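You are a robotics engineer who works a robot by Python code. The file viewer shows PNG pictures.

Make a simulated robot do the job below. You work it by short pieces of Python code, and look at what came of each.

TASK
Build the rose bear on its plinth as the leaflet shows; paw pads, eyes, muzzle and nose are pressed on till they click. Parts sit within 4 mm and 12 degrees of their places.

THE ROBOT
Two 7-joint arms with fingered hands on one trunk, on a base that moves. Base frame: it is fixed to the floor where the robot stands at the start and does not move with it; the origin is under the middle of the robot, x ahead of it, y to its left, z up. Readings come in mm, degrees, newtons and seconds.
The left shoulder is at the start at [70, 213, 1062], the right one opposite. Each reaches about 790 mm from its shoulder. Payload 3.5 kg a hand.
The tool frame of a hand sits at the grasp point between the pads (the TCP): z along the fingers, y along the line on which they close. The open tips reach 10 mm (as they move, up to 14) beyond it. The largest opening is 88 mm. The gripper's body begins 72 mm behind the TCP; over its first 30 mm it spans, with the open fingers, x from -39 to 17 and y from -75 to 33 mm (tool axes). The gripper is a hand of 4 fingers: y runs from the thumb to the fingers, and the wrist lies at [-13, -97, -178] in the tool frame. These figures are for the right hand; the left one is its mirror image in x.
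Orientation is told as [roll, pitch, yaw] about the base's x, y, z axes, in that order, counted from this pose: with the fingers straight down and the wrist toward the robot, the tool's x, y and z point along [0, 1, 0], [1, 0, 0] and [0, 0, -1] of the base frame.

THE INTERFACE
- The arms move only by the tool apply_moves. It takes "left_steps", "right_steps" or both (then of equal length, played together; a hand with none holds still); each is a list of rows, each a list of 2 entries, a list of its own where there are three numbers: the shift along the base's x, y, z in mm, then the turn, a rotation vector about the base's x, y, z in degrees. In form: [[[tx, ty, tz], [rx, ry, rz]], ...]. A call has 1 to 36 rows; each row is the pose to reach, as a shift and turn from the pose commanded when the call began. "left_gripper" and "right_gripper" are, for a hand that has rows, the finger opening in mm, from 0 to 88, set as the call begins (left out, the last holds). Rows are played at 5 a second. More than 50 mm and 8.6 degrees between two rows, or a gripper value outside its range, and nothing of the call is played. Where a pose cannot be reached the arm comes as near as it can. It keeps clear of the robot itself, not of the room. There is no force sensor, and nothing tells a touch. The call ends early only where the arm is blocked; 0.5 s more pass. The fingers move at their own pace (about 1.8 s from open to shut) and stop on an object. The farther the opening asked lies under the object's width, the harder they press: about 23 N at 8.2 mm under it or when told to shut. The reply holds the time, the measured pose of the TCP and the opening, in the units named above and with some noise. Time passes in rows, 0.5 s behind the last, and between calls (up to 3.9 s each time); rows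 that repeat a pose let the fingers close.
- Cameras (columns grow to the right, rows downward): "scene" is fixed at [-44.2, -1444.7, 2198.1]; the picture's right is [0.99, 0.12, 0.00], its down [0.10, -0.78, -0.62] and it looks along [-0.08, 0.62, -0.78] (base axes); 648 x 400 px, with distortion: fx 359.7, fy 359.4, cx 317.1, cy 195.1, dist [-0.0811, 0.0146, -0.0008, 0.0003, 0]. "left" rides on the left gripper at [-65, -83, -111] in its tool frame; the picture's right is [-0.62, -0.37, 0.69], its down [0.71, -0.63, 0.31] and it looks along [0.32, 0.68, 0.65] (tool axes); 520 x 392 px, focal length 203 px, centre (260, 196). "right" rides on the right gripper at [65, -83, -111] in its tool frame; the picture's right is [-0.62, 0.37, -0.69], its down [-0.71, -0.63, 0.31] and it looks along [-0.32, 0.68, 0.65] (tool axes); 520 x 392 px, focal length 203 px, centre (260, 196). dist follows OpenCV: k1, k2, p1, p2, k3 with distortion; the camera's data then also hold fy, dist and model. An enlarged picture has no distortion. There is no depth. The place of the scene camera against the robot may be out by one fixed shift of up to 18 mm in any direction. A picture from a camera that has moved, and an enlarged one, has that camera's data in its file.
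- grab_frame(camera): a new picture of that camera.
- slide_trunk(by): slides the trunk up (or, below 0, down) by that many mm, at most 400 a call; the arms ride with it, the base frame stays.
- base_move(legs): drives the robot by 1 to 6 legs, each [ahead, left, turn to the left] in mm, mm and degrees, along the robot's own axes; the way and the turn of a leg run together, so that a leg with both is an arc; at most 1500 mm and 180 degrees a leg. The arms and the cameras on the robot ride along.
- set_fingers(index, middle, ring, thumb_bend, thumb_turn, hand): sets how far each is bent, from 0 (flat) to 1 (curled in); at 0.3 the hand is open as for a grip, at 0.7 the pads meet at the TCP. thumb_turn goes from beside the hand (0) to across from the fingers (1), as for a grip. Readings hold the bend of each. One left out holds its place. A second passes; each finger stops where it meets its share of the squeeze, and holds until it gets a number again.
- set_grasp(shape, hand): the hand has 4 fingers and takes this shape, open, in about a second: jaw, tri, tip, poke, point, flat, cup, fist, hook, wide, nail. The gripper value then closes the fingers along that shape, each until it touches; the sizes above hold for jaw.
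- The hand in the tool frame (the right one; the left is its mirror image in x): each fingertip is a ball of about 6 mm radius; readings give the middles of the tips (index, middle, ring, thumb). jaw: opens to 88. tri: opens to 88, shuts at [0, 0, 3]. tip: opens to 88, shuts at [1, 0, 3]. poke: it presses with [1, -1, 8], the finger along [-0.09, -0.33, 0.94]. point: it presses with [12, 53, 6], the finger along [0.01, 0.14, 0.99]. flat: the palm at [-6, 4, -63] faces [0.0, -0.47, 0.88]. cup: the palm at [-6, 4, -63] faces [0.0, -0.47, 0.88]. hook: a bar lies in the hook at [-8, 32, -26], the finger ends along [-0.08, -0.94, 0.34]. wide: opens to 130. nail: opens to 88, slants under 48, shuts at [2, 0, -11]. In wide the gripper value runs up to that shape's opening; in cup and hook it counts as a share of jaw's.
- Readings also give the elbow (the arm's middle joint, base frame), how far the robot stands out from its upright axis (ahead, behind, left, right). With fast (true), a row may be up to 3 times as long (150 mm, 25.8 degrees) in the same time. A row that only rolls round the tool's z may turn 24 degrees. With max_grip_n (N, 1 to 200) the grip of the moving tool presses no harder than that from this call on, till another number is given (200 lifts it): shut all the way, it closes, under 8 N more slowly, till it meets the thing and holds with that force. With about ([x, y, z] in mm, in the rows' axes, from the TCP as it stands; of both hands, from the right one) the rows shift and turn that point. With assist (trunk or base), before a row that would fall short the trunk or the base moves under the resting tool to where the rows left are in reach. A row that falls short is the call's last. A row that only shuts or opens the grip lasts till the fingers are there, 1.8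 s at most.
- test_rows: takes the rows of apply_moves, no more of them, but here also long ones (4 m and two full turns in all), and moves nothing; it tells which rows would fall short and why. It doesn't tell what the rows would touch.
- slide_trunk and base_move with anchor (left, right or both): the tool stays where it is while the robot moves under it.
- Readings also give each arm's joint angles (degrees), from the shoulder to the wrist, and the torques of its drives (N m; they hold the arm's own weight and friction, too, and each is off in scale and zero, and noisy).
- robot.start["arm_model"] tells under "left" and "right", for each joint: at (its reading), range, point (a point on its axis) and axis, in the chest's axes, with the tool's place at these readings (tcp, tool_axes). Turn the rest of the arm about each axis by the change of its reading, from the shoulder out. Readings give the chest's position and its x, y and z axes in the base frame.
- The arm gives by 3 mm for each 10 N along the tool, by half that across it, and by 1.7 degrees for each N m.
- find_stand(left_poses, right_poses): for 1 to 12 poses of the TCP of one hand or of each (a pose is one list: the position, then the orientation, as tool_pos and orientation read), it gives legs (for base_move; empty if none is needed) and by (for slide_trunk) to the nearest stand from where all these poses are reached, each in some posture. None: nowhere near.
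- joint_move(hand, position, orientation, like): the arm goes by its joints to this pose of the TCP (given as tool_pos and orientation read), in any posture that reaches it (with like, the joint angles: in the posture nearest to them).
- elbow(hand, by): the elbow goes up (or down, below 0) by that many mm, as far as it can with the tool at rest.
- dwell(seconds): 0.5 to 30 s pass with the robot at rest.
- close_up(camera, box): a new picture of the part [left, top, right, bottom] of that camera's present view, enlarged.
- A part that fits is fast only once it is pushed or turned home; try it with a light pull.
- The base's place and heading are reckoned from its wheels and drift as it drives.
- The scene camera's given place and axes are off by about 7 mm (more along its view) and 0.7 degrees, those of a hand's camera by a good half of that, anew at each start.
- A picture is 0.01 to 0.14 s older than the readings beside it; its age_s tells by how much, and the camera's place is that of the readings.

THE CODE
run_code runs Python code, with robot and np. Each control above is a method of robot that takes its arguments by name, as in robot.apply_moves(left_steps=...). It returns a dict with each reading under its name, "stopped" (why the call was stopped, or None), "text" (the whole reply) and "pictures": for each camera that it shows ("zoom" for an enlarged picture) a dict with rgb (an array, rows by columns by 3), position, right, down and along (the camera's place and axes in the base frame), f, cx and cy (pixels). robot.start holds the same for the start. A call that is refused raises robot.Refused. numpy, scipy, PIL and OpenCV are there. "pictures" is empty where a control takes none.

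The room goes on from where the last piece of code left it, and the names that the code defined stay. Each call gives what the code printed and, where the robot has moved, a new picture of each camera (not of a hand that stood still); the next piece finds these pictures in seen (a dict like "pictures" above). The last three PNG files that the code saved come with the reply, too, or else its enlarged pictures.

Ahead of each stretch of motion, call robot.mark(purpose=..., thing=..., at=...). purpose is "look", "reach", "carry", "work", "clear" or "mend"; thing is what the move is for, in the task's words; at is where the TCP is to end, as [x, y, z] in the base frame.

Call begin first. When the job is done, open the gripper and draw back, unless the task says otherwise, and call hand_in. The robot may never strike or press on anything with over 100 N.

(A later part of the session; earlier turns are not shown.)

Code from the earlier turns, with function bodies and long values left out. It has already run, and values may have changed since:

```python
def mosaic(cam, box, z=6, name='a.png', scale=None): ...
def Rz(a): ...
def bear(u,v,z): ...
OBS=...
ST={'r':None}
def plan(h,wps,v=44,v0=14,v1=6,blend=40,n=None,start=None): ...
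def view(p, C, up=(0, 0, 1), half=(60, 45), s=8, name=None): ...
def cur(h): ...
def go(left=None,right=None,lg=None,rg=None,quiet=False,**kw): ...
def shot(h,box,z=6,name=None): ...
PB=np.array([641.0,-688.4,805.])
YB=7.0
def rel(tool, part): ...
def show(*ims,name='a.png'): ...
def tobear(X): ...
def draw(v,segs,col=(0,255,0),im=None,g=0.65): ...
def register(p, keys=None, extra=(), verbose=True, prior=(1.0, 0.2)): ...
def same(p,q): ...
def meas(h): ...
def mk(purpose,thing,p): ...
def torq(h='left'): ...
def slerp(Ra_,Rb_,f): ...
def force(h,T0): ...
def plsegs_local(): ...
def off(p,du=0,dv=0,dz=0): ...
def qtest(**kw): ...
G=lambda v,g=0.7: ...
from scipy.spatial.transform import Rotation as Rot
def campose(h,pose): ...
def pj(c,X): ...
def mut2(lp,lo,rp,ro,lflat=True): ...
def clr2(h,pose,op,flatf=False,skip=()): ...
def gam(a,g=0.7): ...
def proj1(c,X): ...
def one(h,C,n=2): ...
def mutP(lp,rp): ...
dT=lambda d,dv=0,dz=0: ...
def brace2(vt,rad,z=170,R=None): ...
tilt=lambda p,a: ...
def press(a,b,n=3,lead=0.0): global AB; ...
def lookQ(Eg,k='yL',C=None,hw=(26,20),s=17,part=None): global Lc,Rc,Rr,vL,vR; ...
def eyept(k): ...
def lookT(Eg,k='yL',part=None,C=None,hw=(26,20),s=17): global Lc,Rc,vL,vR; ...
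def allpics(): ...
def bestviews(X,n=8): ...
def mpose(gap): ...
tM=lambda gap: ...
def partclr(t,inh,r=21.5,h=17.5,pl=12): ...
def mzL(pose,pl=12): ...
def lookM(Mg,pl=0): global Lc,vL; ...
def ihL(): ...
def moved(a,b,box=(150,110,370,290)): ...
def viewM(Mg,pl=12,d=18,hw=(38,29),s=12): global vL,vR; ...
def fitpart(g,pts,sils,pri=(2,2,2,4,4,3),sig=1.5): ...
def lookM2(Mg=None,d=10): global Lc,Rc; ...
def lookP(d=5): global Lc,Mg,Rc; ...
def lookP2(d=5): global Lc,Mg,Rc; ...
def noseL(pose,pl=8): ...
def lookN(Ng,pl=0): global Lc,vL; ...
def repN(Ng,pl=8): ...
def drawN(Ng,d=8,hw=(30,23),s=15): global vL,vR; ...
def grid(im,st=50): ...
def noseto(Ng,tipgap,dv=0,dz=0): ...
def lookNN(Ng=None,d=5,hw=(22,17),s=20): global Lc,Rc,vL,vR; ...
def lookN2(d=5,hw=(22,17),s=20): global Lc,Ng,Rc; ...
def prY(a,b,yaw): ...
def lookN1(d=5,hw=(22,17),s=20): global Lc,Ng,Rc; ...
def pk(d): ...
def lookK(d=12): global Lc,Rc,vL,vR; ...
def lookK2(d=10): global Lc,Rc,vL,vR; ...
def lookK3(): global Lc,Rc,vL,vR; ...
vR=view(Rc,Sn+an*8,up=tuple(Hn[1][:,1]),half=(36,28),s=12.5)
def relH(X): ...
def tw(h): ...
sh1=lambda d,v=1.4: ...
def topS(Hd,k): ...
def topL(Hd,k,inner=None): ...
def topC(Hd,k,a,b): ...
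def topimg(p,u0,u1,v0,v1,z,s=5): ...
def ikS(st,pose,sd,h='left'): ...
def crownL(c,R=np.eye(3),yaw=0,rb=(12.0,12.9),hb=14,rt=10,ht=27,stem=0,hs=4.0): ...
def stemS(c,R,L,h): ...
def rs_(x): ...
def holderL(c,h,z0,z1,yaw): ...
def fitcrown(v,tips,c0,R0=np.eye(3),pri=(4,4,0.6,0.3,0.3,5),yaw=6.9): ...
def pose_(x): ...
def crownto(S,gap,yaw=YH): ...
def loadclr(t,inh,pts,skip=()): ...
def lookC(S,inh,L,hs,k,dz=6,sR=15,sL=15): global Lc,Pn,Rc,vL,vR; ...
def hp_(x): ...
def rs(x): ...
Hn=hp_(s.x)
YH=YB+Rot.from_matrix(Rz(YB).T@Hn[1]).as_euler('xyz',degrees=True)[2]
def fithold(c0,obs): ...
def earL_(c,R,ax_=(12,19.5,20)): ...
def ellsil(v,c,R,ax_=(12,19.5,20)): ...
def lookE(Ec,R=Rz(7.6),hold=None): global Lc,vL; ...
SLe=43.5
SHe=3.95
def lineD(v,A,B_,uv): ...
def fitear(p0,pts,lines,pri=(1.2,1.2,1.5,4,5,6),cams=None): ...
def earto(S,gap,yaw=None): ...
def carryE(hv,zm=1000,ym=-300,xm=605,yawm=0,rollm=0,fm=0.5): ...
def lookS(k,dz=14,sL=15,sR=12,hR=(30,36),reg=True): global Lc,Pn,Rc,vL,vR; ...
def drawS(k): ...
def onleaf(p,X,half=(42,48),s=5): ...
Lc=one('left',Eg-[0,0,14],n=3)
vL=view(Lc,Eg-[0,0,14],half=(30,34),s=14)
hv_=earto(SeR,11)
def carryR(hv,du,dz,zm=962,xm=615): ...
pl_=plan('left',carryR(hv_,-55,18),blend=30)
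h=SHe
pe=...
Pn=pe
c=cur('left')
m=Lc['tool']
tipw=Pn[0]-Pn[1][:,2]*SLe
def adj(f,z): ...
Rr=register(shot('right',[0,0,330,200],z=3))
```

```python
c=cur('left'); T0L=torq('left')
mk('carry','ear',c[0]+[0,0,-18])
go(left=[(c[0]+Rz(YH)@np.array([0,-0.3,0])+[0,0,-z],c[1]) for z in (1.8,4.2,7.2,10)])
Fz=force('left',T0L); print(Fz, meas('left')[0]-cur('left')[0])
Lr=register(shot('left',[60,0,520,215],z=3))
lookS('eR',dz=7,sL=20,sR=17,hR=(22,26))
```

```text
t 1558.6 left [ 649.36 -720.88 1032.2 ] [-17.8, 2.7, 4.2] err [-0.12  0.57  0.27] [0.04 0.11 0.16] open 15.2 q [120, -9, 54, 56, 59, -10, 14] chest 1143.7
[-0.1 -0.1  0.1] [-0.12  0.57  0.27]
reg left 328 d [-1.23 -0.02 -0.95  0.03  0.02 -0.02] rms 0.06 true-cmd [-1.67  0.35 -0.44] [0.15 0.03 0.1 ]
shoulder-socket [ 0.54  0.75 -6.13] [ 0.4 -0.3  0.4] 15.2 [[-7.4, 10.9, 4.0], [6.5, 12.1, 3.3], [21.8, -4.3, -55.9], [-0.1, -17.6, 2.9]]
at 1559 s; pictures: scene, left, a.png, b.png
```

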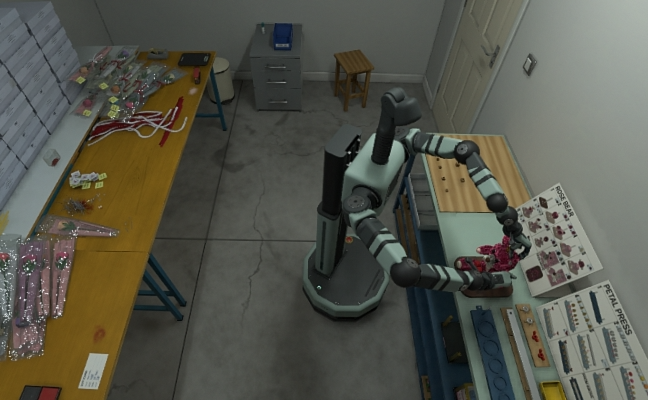

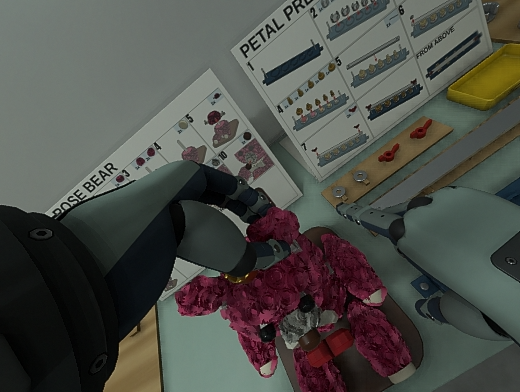

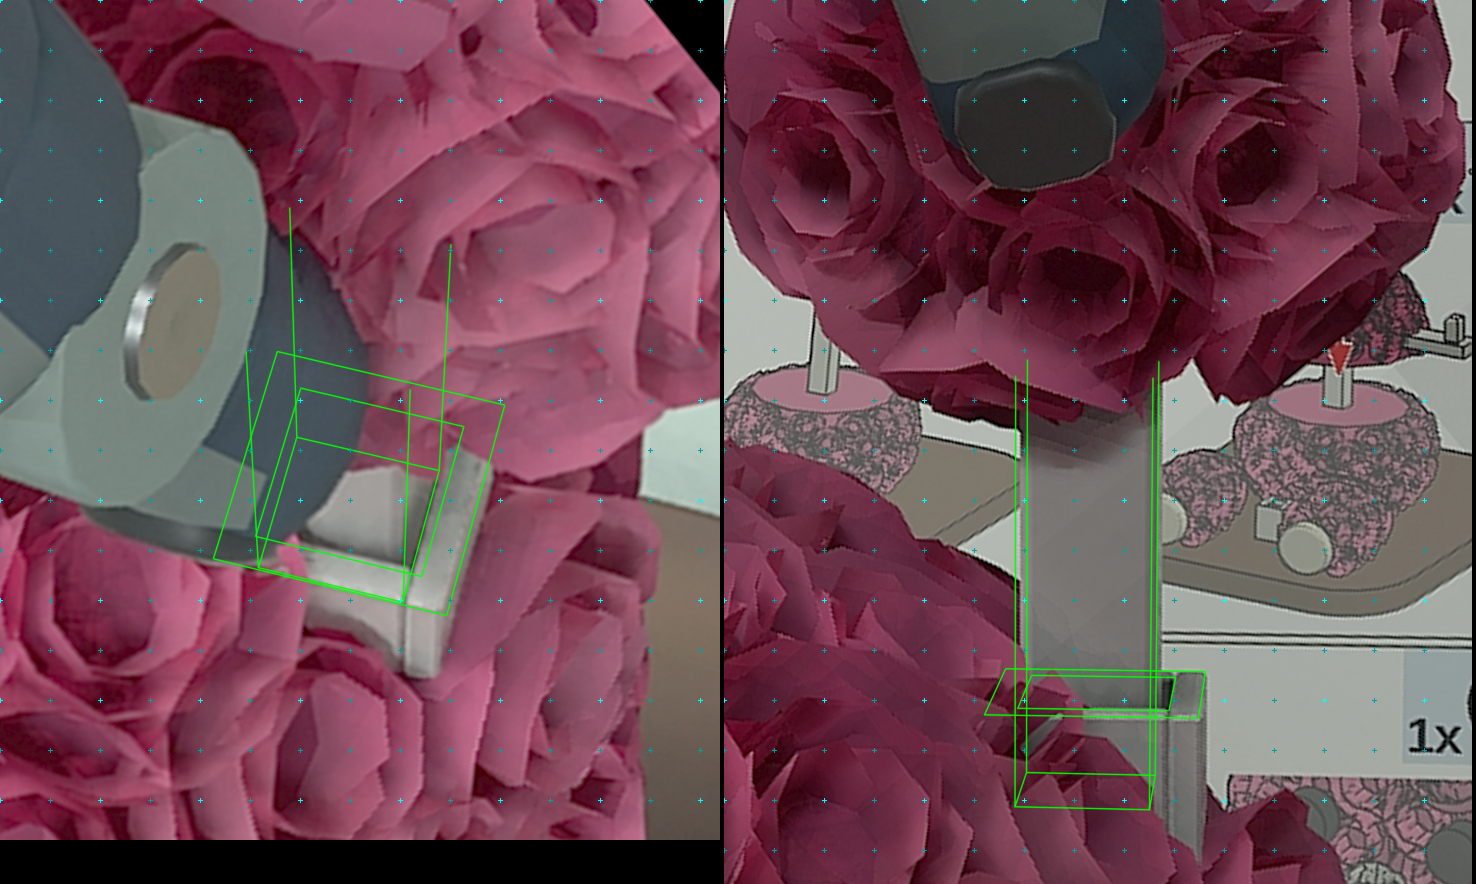

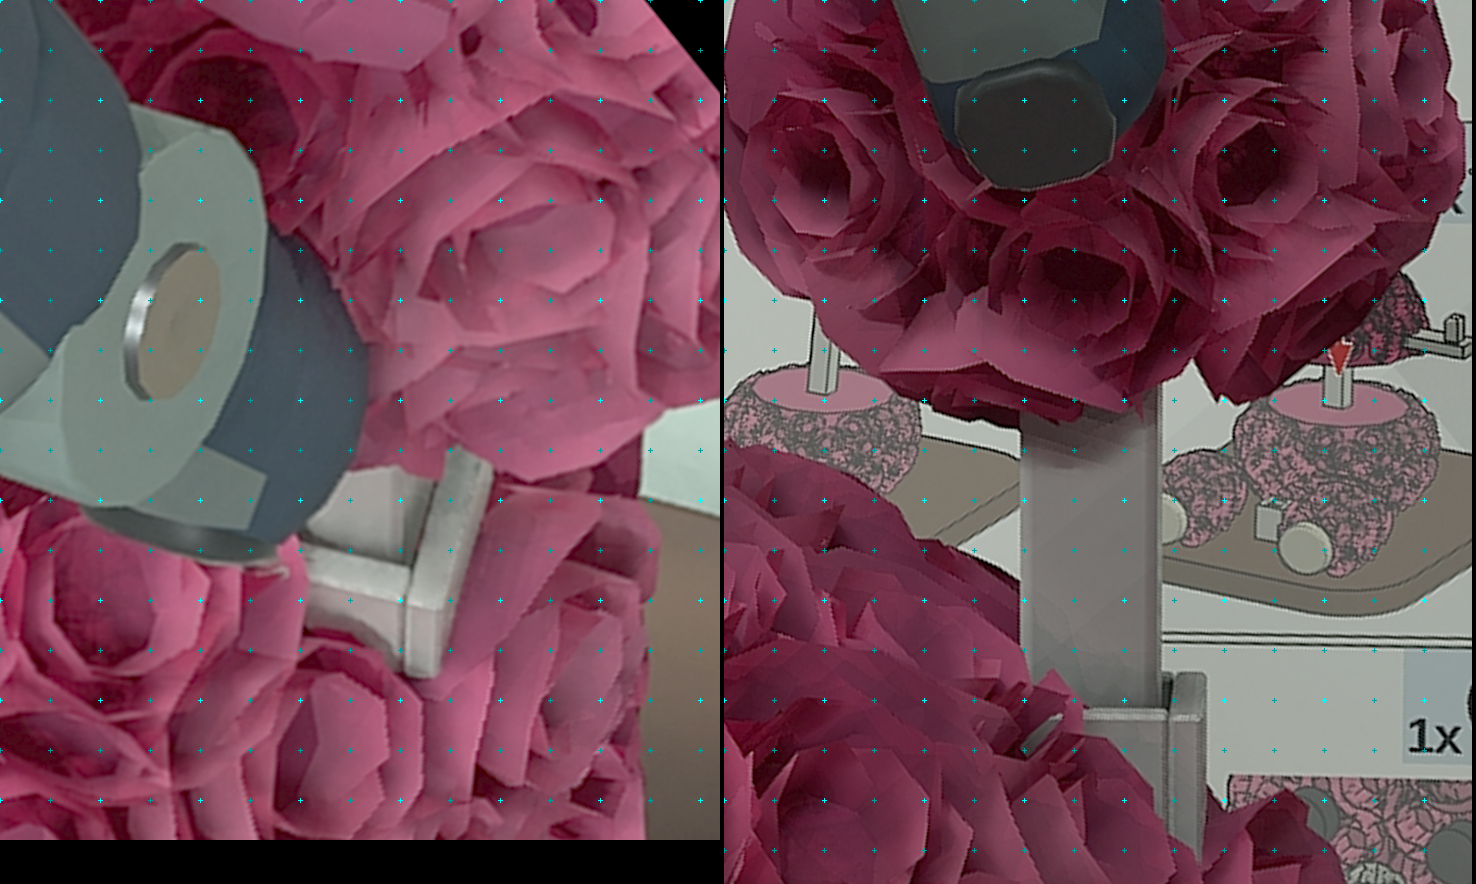

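```python
c=cur('left'); print(clr2('left',(c[0]-[0,0,9],c[1]),15))
go(left=[(c[0]+[0,0,-z],c[1]) for z in (2.5,5.3,7.6,8.9)])
print(force('left',T0L), meas('left')[0]-cur('left')[0])
Lr=register(shot('left',[60,0,520,215],z=3))
lookS('eR',dz=7,sL=20,sR=17,hR=(22,26))
Rt=same(shot('right',[95,0,290,185],z=5),Rr)
show(draw(view(Rt,topS(Hn,'c'),half=(70,45),s=9),topL(Hn,'eL')+topL(Hn,'c')+topL(Hn,'eR'),g=0.7),name='b.png')
```

```text
(7.5, 'crownH')
t 1559.7 left [ 649.17 -721.49 1024.2 ] [-17.8, 2.5, 4.3] err [-0.31 -0.03  1.17] [ 0.06 -0.09  0.26] open 15.4 q [119, -8, 54, 56, 59, -9, 14] chest 1143.7
[ 0.4  0.1 -2.8] [-0.31 -0.03  1.17]
reg left 337 d [-1.5   0.63  0.04 -0.02  0.08 -0.09] rms 0.06 true-cmd [-1.69  0.03  0.64] [ 0.05 -0.05  0.11]
shoulder-socket [  0.52   0.36 -13.95] [ 0.3 -0.3  0.4] 15.4 [[-7.4, 10.9, 4.0], [6.5, 12.1, 3.3], [21.8, -4.3, -55.9], [-0.1, -17.6, 2.9]]
at 1560 s; pictures: scene, left, a.png, b.png
```

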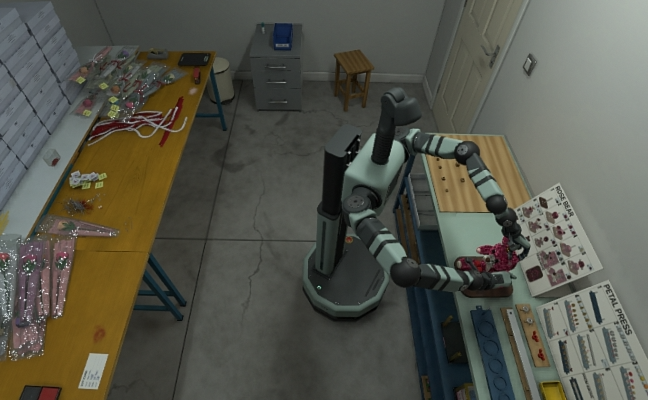

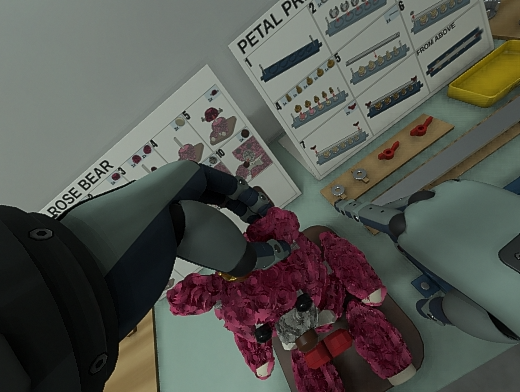

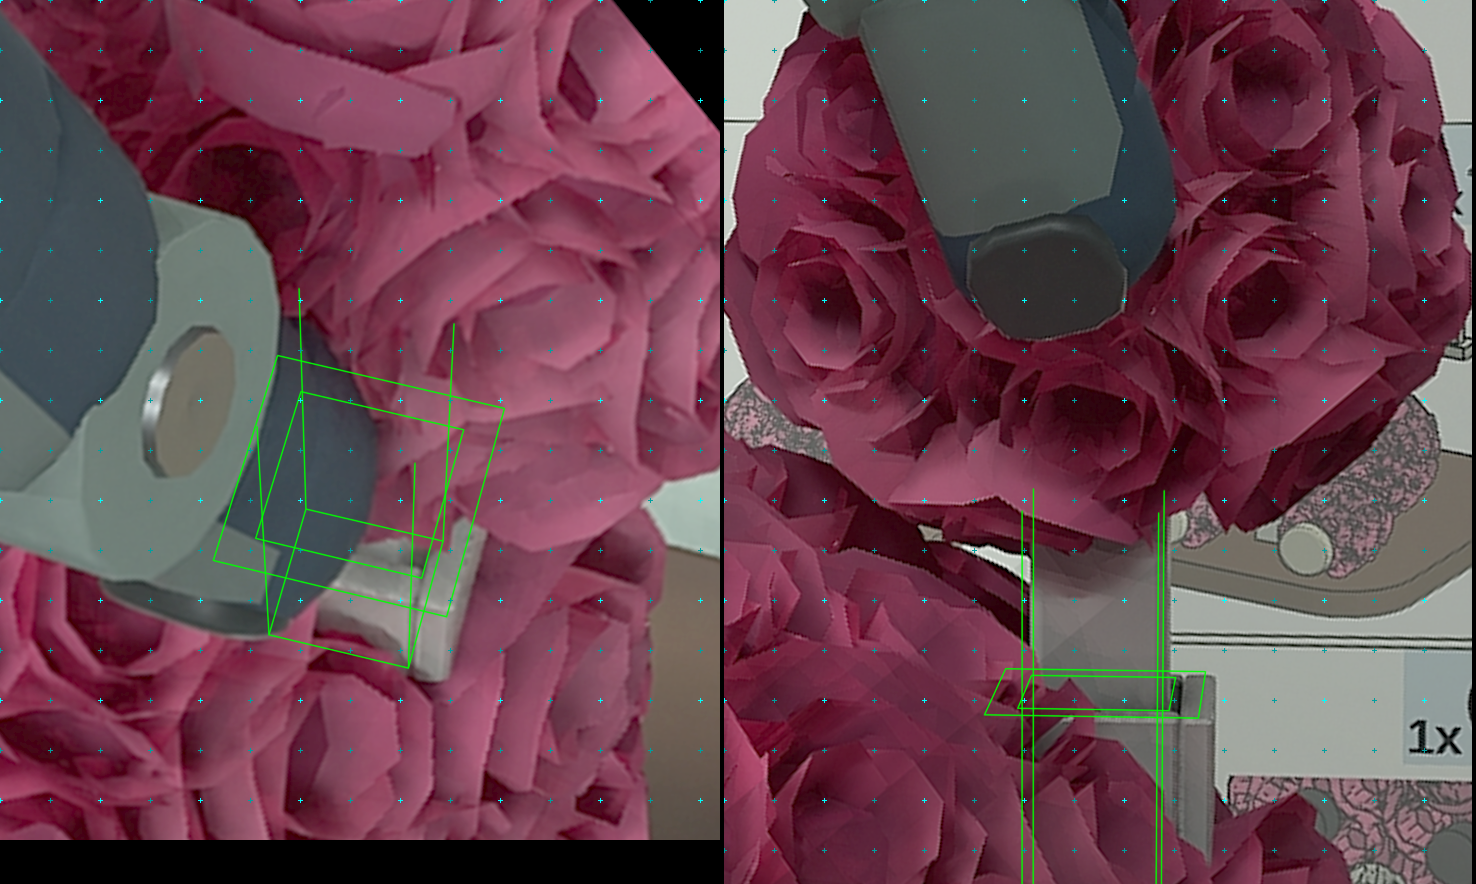

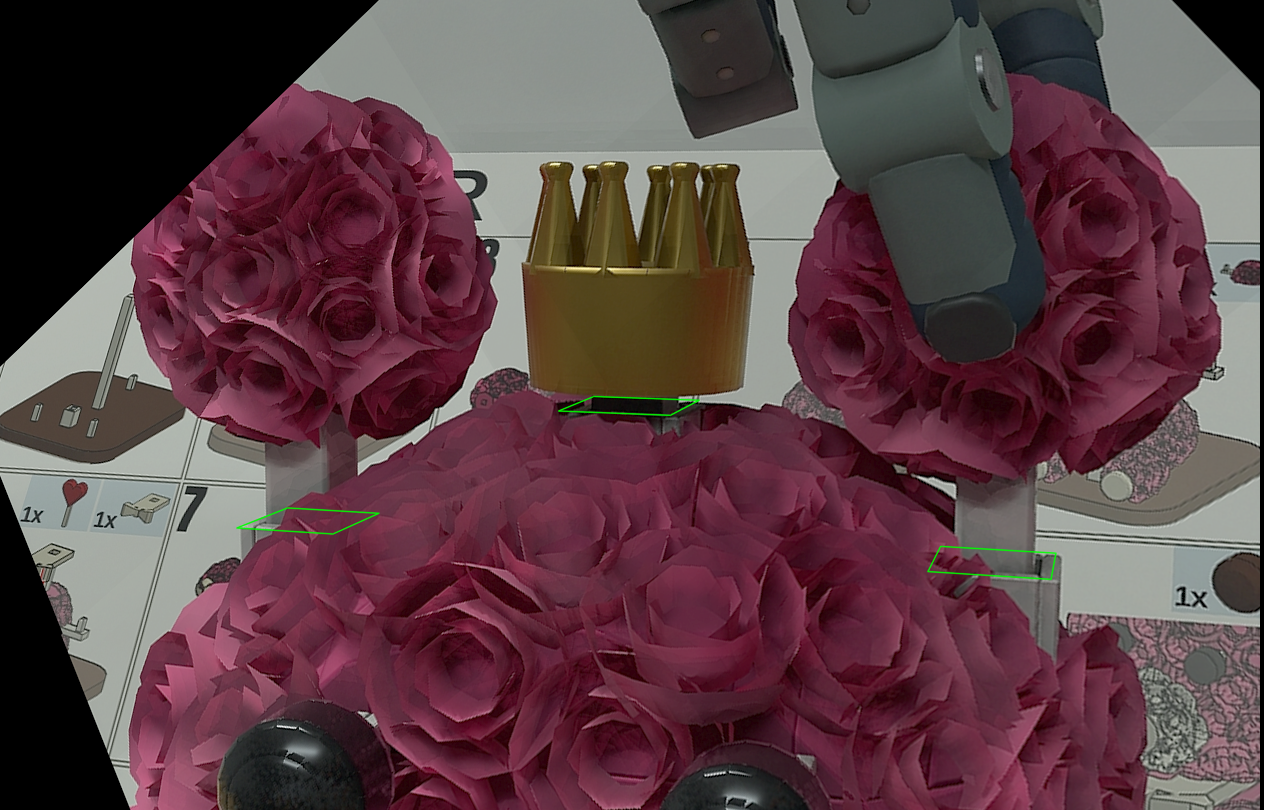

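```python
OBS.pop('ear1'); OBS['earRH']=('ell',topS(Hn,'eR')+[0,0,29.5],(12,20,20.5),YH)
c=cur('left'); c1=(c[0]+[0,0,3],c[1])
endL=(bear(-135,110,290),Rz(-8)@c[1])
wl=[(c1[0]+[0,0,20],c[1]),(c1[0]+Rz(YH)@np.array([-4,4,46]),c[1]),(c1[0]+Rz(YH)@np.array([-70,60,62]),slerp(c[1],endL[1],0.5)),endL]
pl_=plan('left',wl,start=c1,blend=25,v1=10); print(len(pl_))
print([clr2('left',p,46) for p in pl_]); print(min(mut2(p,46,cur('right'),88,False)[0] for p in pl_))
print(qtest(left=[c1]+pl_))
cc=campose('left',endL); print([pj(cc,bear(*x)) for x in ((-8,0,200),(-110,0,20),(60,0,10),(-20,80,90))])
```

```text
9
[(9.6, 'earRH'), (21.1, 'earRH'), (28.3, 'earRH'), (43.2, 'crownH'), (50.3, 'earLH'), (65.5, 'earLH'), (80.9, 'earLH'), (90.8, 'earLH'), (96.9, 'earLH')]
51.7
(True, 'test: every row is in reach')
[array([303., 146., 299.]), array([368., 236., 366.]), array([308., 188., 485.]), array([293., 218., 374.])]
at 1560 s; pictures: scene
```

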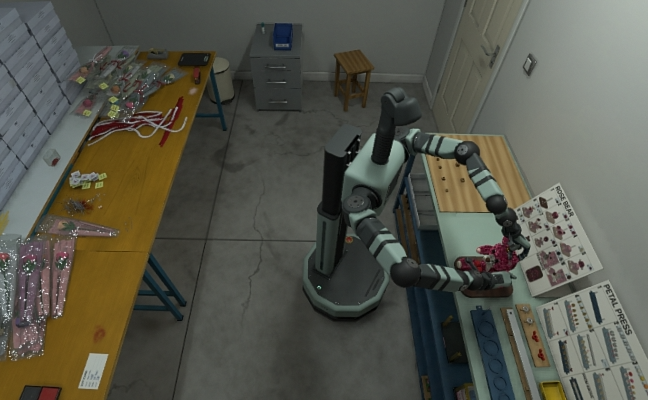

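```python
mk('clear','ear',c1[0]+[0,0,50])
rows=[(c[0]+[0,0,z],c[1]) for z in (1.5,2.5,3,3.5,4.5,9,19,33)]+[(c[0]+Rz(YH)@np.array([-3,2,46]),c[1]),(c[0]+Rz(YH)@np.array([-7,5,54]),c[1])]
go(left=rows,lg=46)
Lr=register(shot('left',[60,0,520,215],z=3)); Rr=register(shot('right',[0,0,330,200],z=3))
Lt=same(shot('left',[170,185,430,392],z=5),Lr)
Rt=same(shot('right',[0,0,300,392],z=4),Rr)
show(G(Lt,0.6)); show(G(view(Rt,bear(-30,0,120),half=(140,150),s=4.4),0.65),name='b.png')
```

```text
t 1562.1 left [ 642.11 -718.11 1077.6 ] [-17.8, 2.6, 4.2] err [ 0.29 -0.57  0.57] [0.05 0.01 0.16] open 45.2 q [125, -9, 55, 55, 62, -15, 12] chest 1143.7
reg left 305 d [-1.79  0.47 -0.8   0.04 -0.02 -0.  ] rms 0.06 true-cmd [-2.06 -0.04 -0.12] [ 0.1  -0.03  0.16]
reg right 149 d [-1.71 -0.81 -0.72 -0.11  0.06  0.05] rms 0.05 true-cmd [-3.41 -1.58 -1.2 ] [ 0.06  0.15 -0.07]
at 1562 s; pictures: scene, left, a.png, b.png
```

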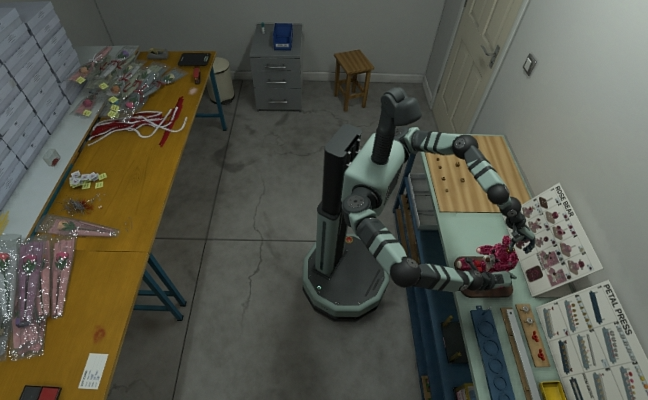

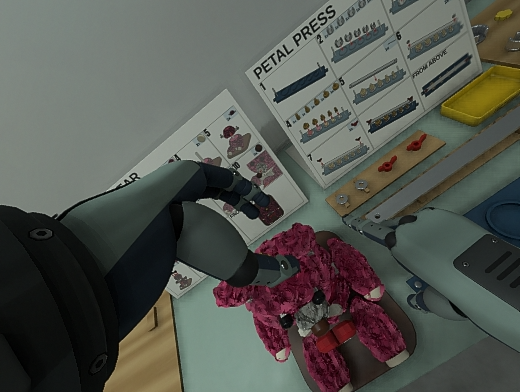

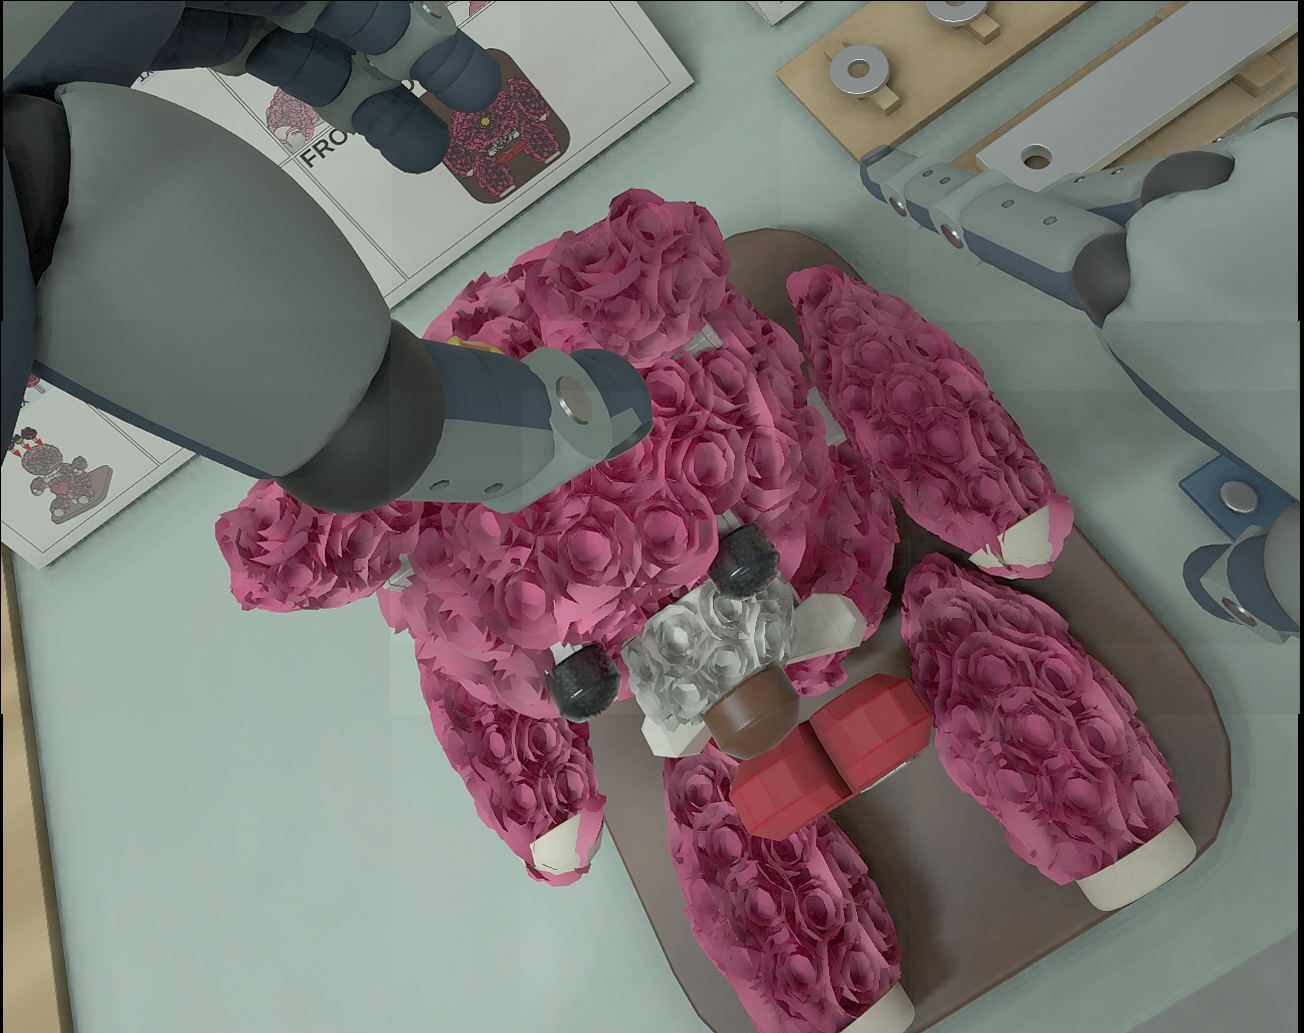

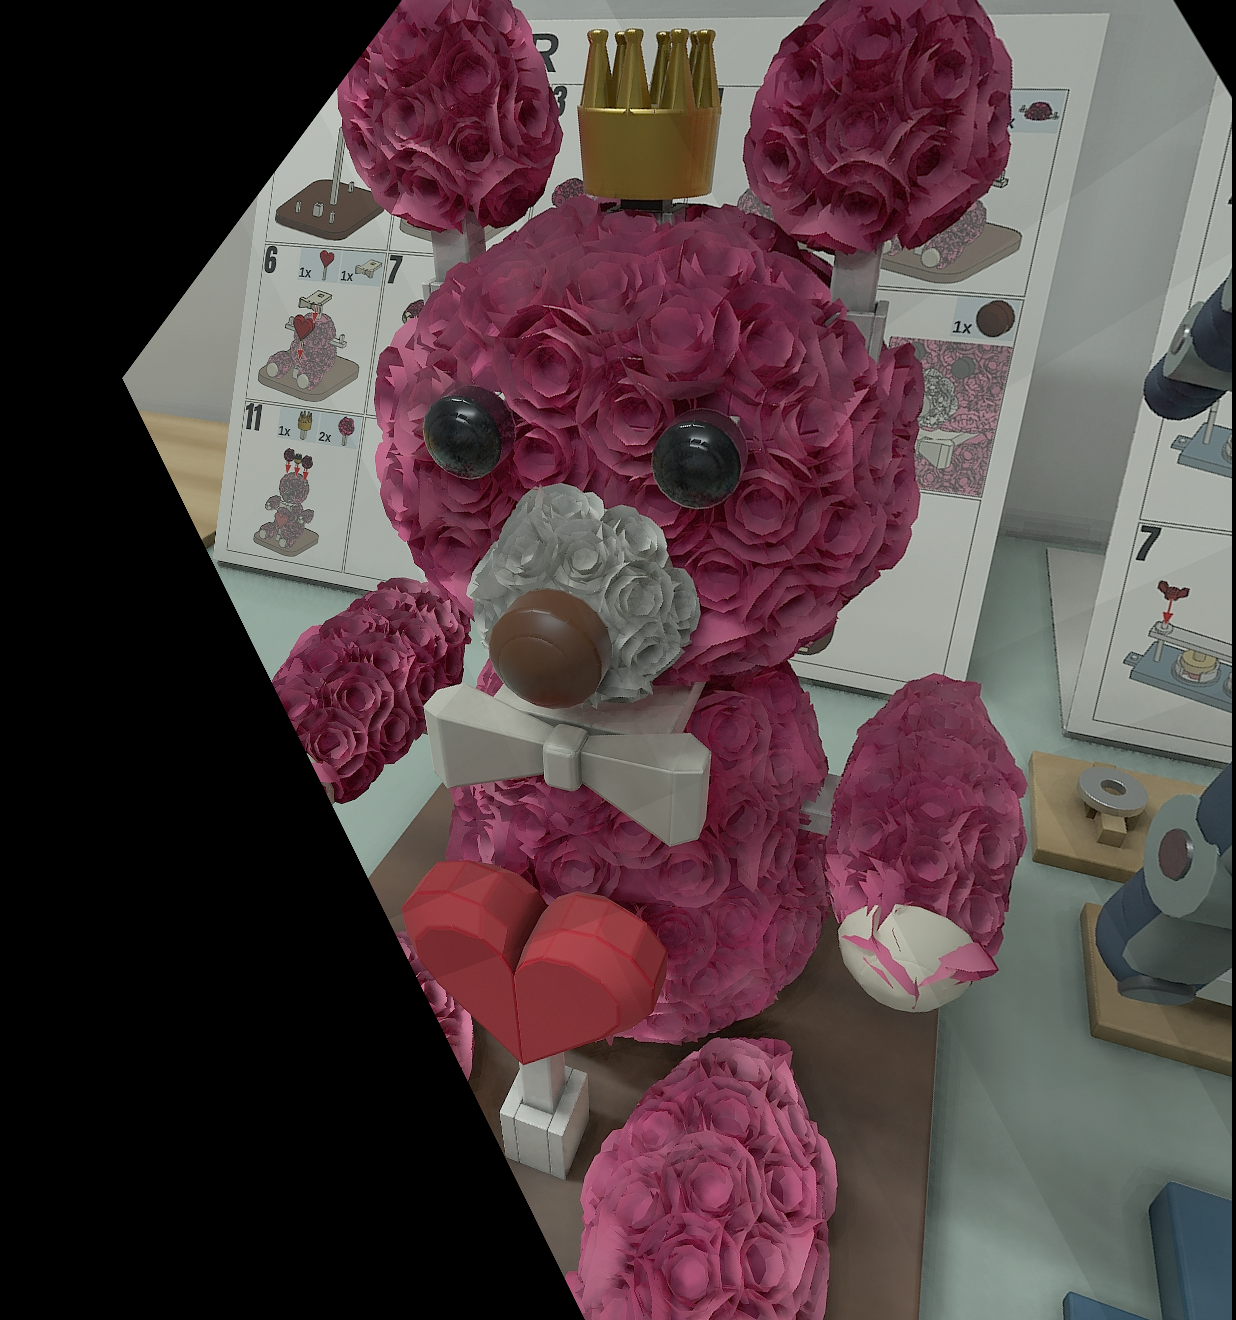

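```python
Lt=same(shot('left',[200,200,440,392],z=6),Lr)
ims=[]
for z,(u0,u1) in ((0,(-150,-60)),(22,(-150,-60))):
    ims.append(grid(np.asarray(gam(topimg(Lt,u0,u1+50,-110,110,z,s=6),0.55)),60))
show(*ims)
ims=[]
for z,(u0,u1) in ((88,(-100,50)),(146,(-100,20))):
    ims.append(grid(np.asarray(gam(topimg(Lt,u0,u1,-110,110,z,s=6),0.55)),60))
show(*ims,name='b.png')
for k in('plinth','pad1','pad2','legL','legR','armL','armR','heart','bow','tail'): print(k,OBS[k][0],np.round(tobear(np.array(OBS[k][1])),1),OBS[k][2])
```

```text
plinth box [-21.5   1.5  -7.5] (118, 94, 7.5)
pad1 ell [-127.9   45.    20.1] (4, 16, 16)
pad2 ell [-127.4  -43.9   19.9] (4, 16, 16)
legL ell [-88.5  47.3  21.5] (42, 26, 27)
legR ell [-88.5 -44.3  21.5] (42, 26, 27)
armL ell [-20.5  76.1  92. ] (47, 18, 17)
armR ell [-20.5 -72.   92. ] (47, 18, 17)
heart box [-76.1   1.5  68. ] (9.5, 28.5, 24)
bow box [-56.5   1.5 112.6] (6, 30, 11)
tail ell [68.2  1.5 15. ] (18, 18, 18)
at 1562 s; pictures: a.png, b.png
```

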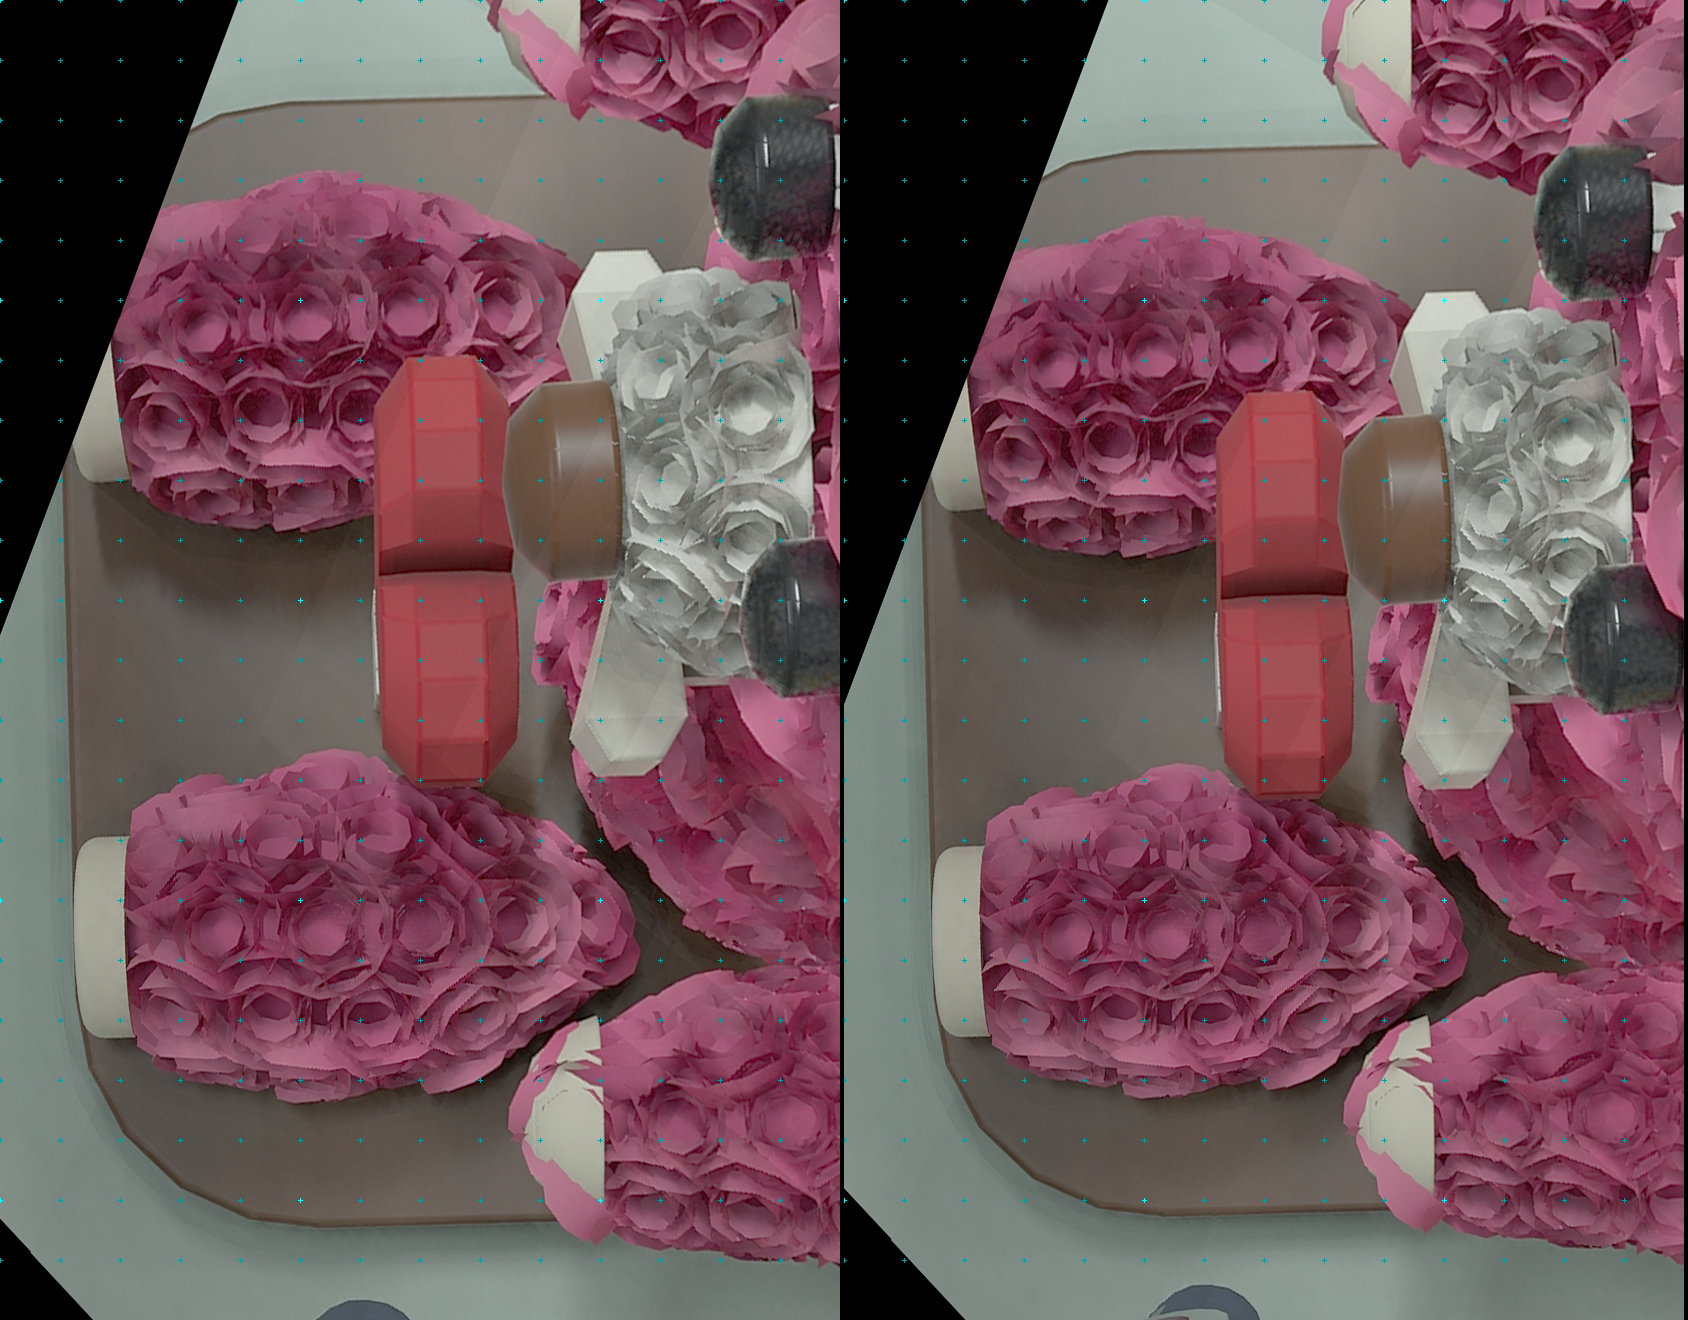

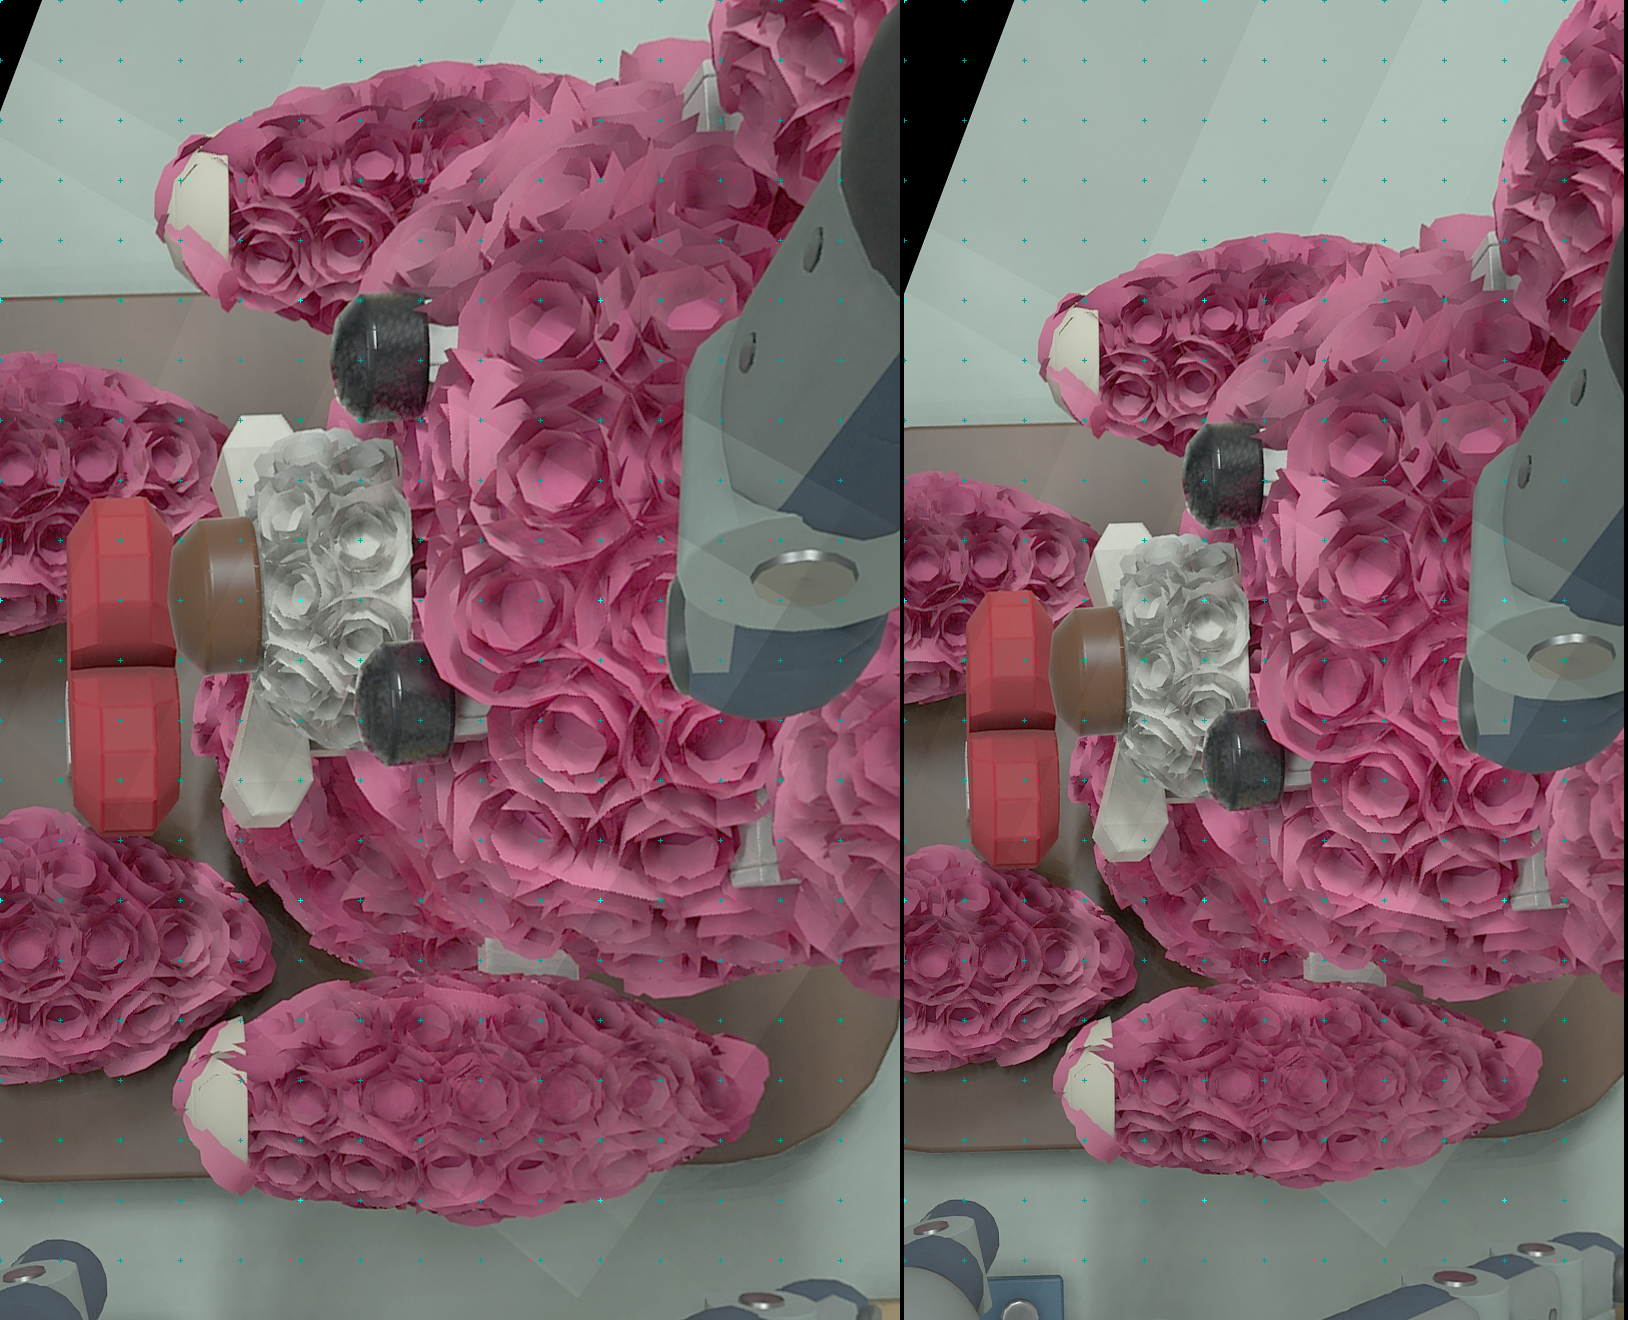

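```python
hu_,hh_,hz_,ph_,pz_=plsegs_local(); print(hu_,hh_,hz_,ph_,pz_)
Xs=bear(hu_-6.5,0,hz_)
Rk=same(one('right',Xs,n=2),Rr)
vk=view(Rk,Xs,half=(22,26),s=16)
def hsock(du,dv,yaw): 
    c0=PB+Rz(YB)@np.array([du,dv,0])+Rz(YB+yaw)@np.array([hu_,0,0]); return holderL(c0,hh_,PB[2],PB[2]+hz_,YB+yaw)
Rt2=same(shot('right',[95,0,290,185],z=5),Rr)
show(grid(draw(vk,hsock(-6.5,1.7,1.4),g=0.6)),draw(view(Rt2,topS(Hn,'c'),half=(70,45),s=8),topL(Hn,'eL')+topL(Hn,'c')+topL(Hn,'eR'),g=0.7))
print(np.round([proj1(vk,s[1]) for s in hsock(-6.5,1.7,1.4)[:4]]))
```

```text
-69.55893997019672 8.27559895757426 21.609839886533855 5.886896587938897 154.18748297321633
[[298. 264.]
 [530. 368.]
 [408. 574.]
 [172. 464.]]
at 1562 s; pictures: a.png
```

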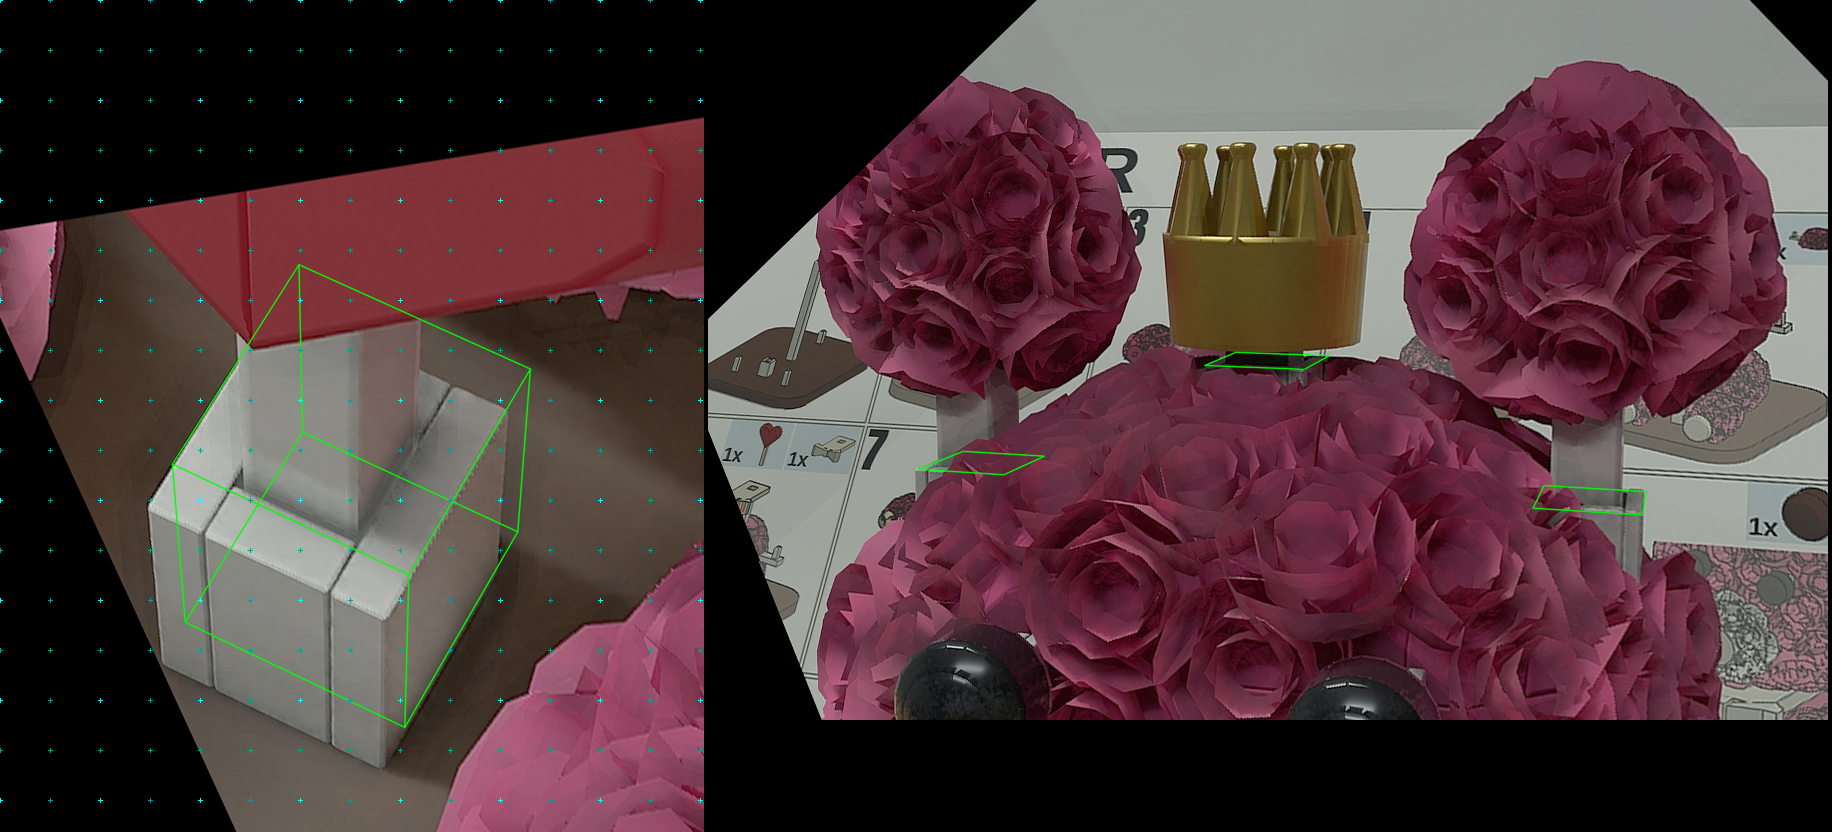

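```python
c=cur('left'); cr_=cur('right')
endL=(bear(-170,150,290),Rz(-8)@c[1])
pl_=plan('left',[(c[0]+Rz(YH)@np.array([-65,55,12]),slerp(c[1],endL[1],0.4)),endL],v1=10)
endR=off(cr_,-95,-75,35); pr_=plan('right',[endR],n=len(pl_))
a=min(clr2('left',p,88) for p in pl_); b=min(clr2('right',p,88) for p in pr_); ok=qtest(left=pl_,right=pr_)
print(len(pl_),a,b,min(mut2(p,88,q,88,False)[0] for p,q in zip(pl_,pr_)),ok); assert ok[0] and a[0]>20 and b[0]>25
mk('clear','rose bear',endL[0])
go(left=pl_,right=pr_,lg=88,rg=88)
Sf=mosaic('scene',[400,110,620,400],z=3,name=None)
Rf_=shot('right',[40,0,300,260],z=4); Lf_=shot('left',[250,100,420,290],z=5)
show(G(Sf,0.7),G(Rf_,0.65)); show(G(Lf_,0.6),name='b.png')
```

```text
9 (34.4, 'earRH') (35.5, 'earRH') 76.4 (True, 'test: every row is in reach')
t 1564.9 left [ 466.51 -549.37 1086.1 ] [-17.7, 2.4, -3.9] err [-0.28  1.74 -0.38] [ 0.14 -0.2   0.06] open 86.2 q [148, 25, 70, 131, 68, -6, 42] chest 1144.4
t 1564.9 right [ 525.96 -869.68  996.5 ] [13.1, -27.4, 4.6] err [-1.93 -0.86 -1.23] [ 0.13  0.13 -0.12] open 83.0 q [118, 58, 46, 99, 2, -7, -68] chest 1144.4
at 1565 s; pictures: scene, right, left, a.png, b.png
```

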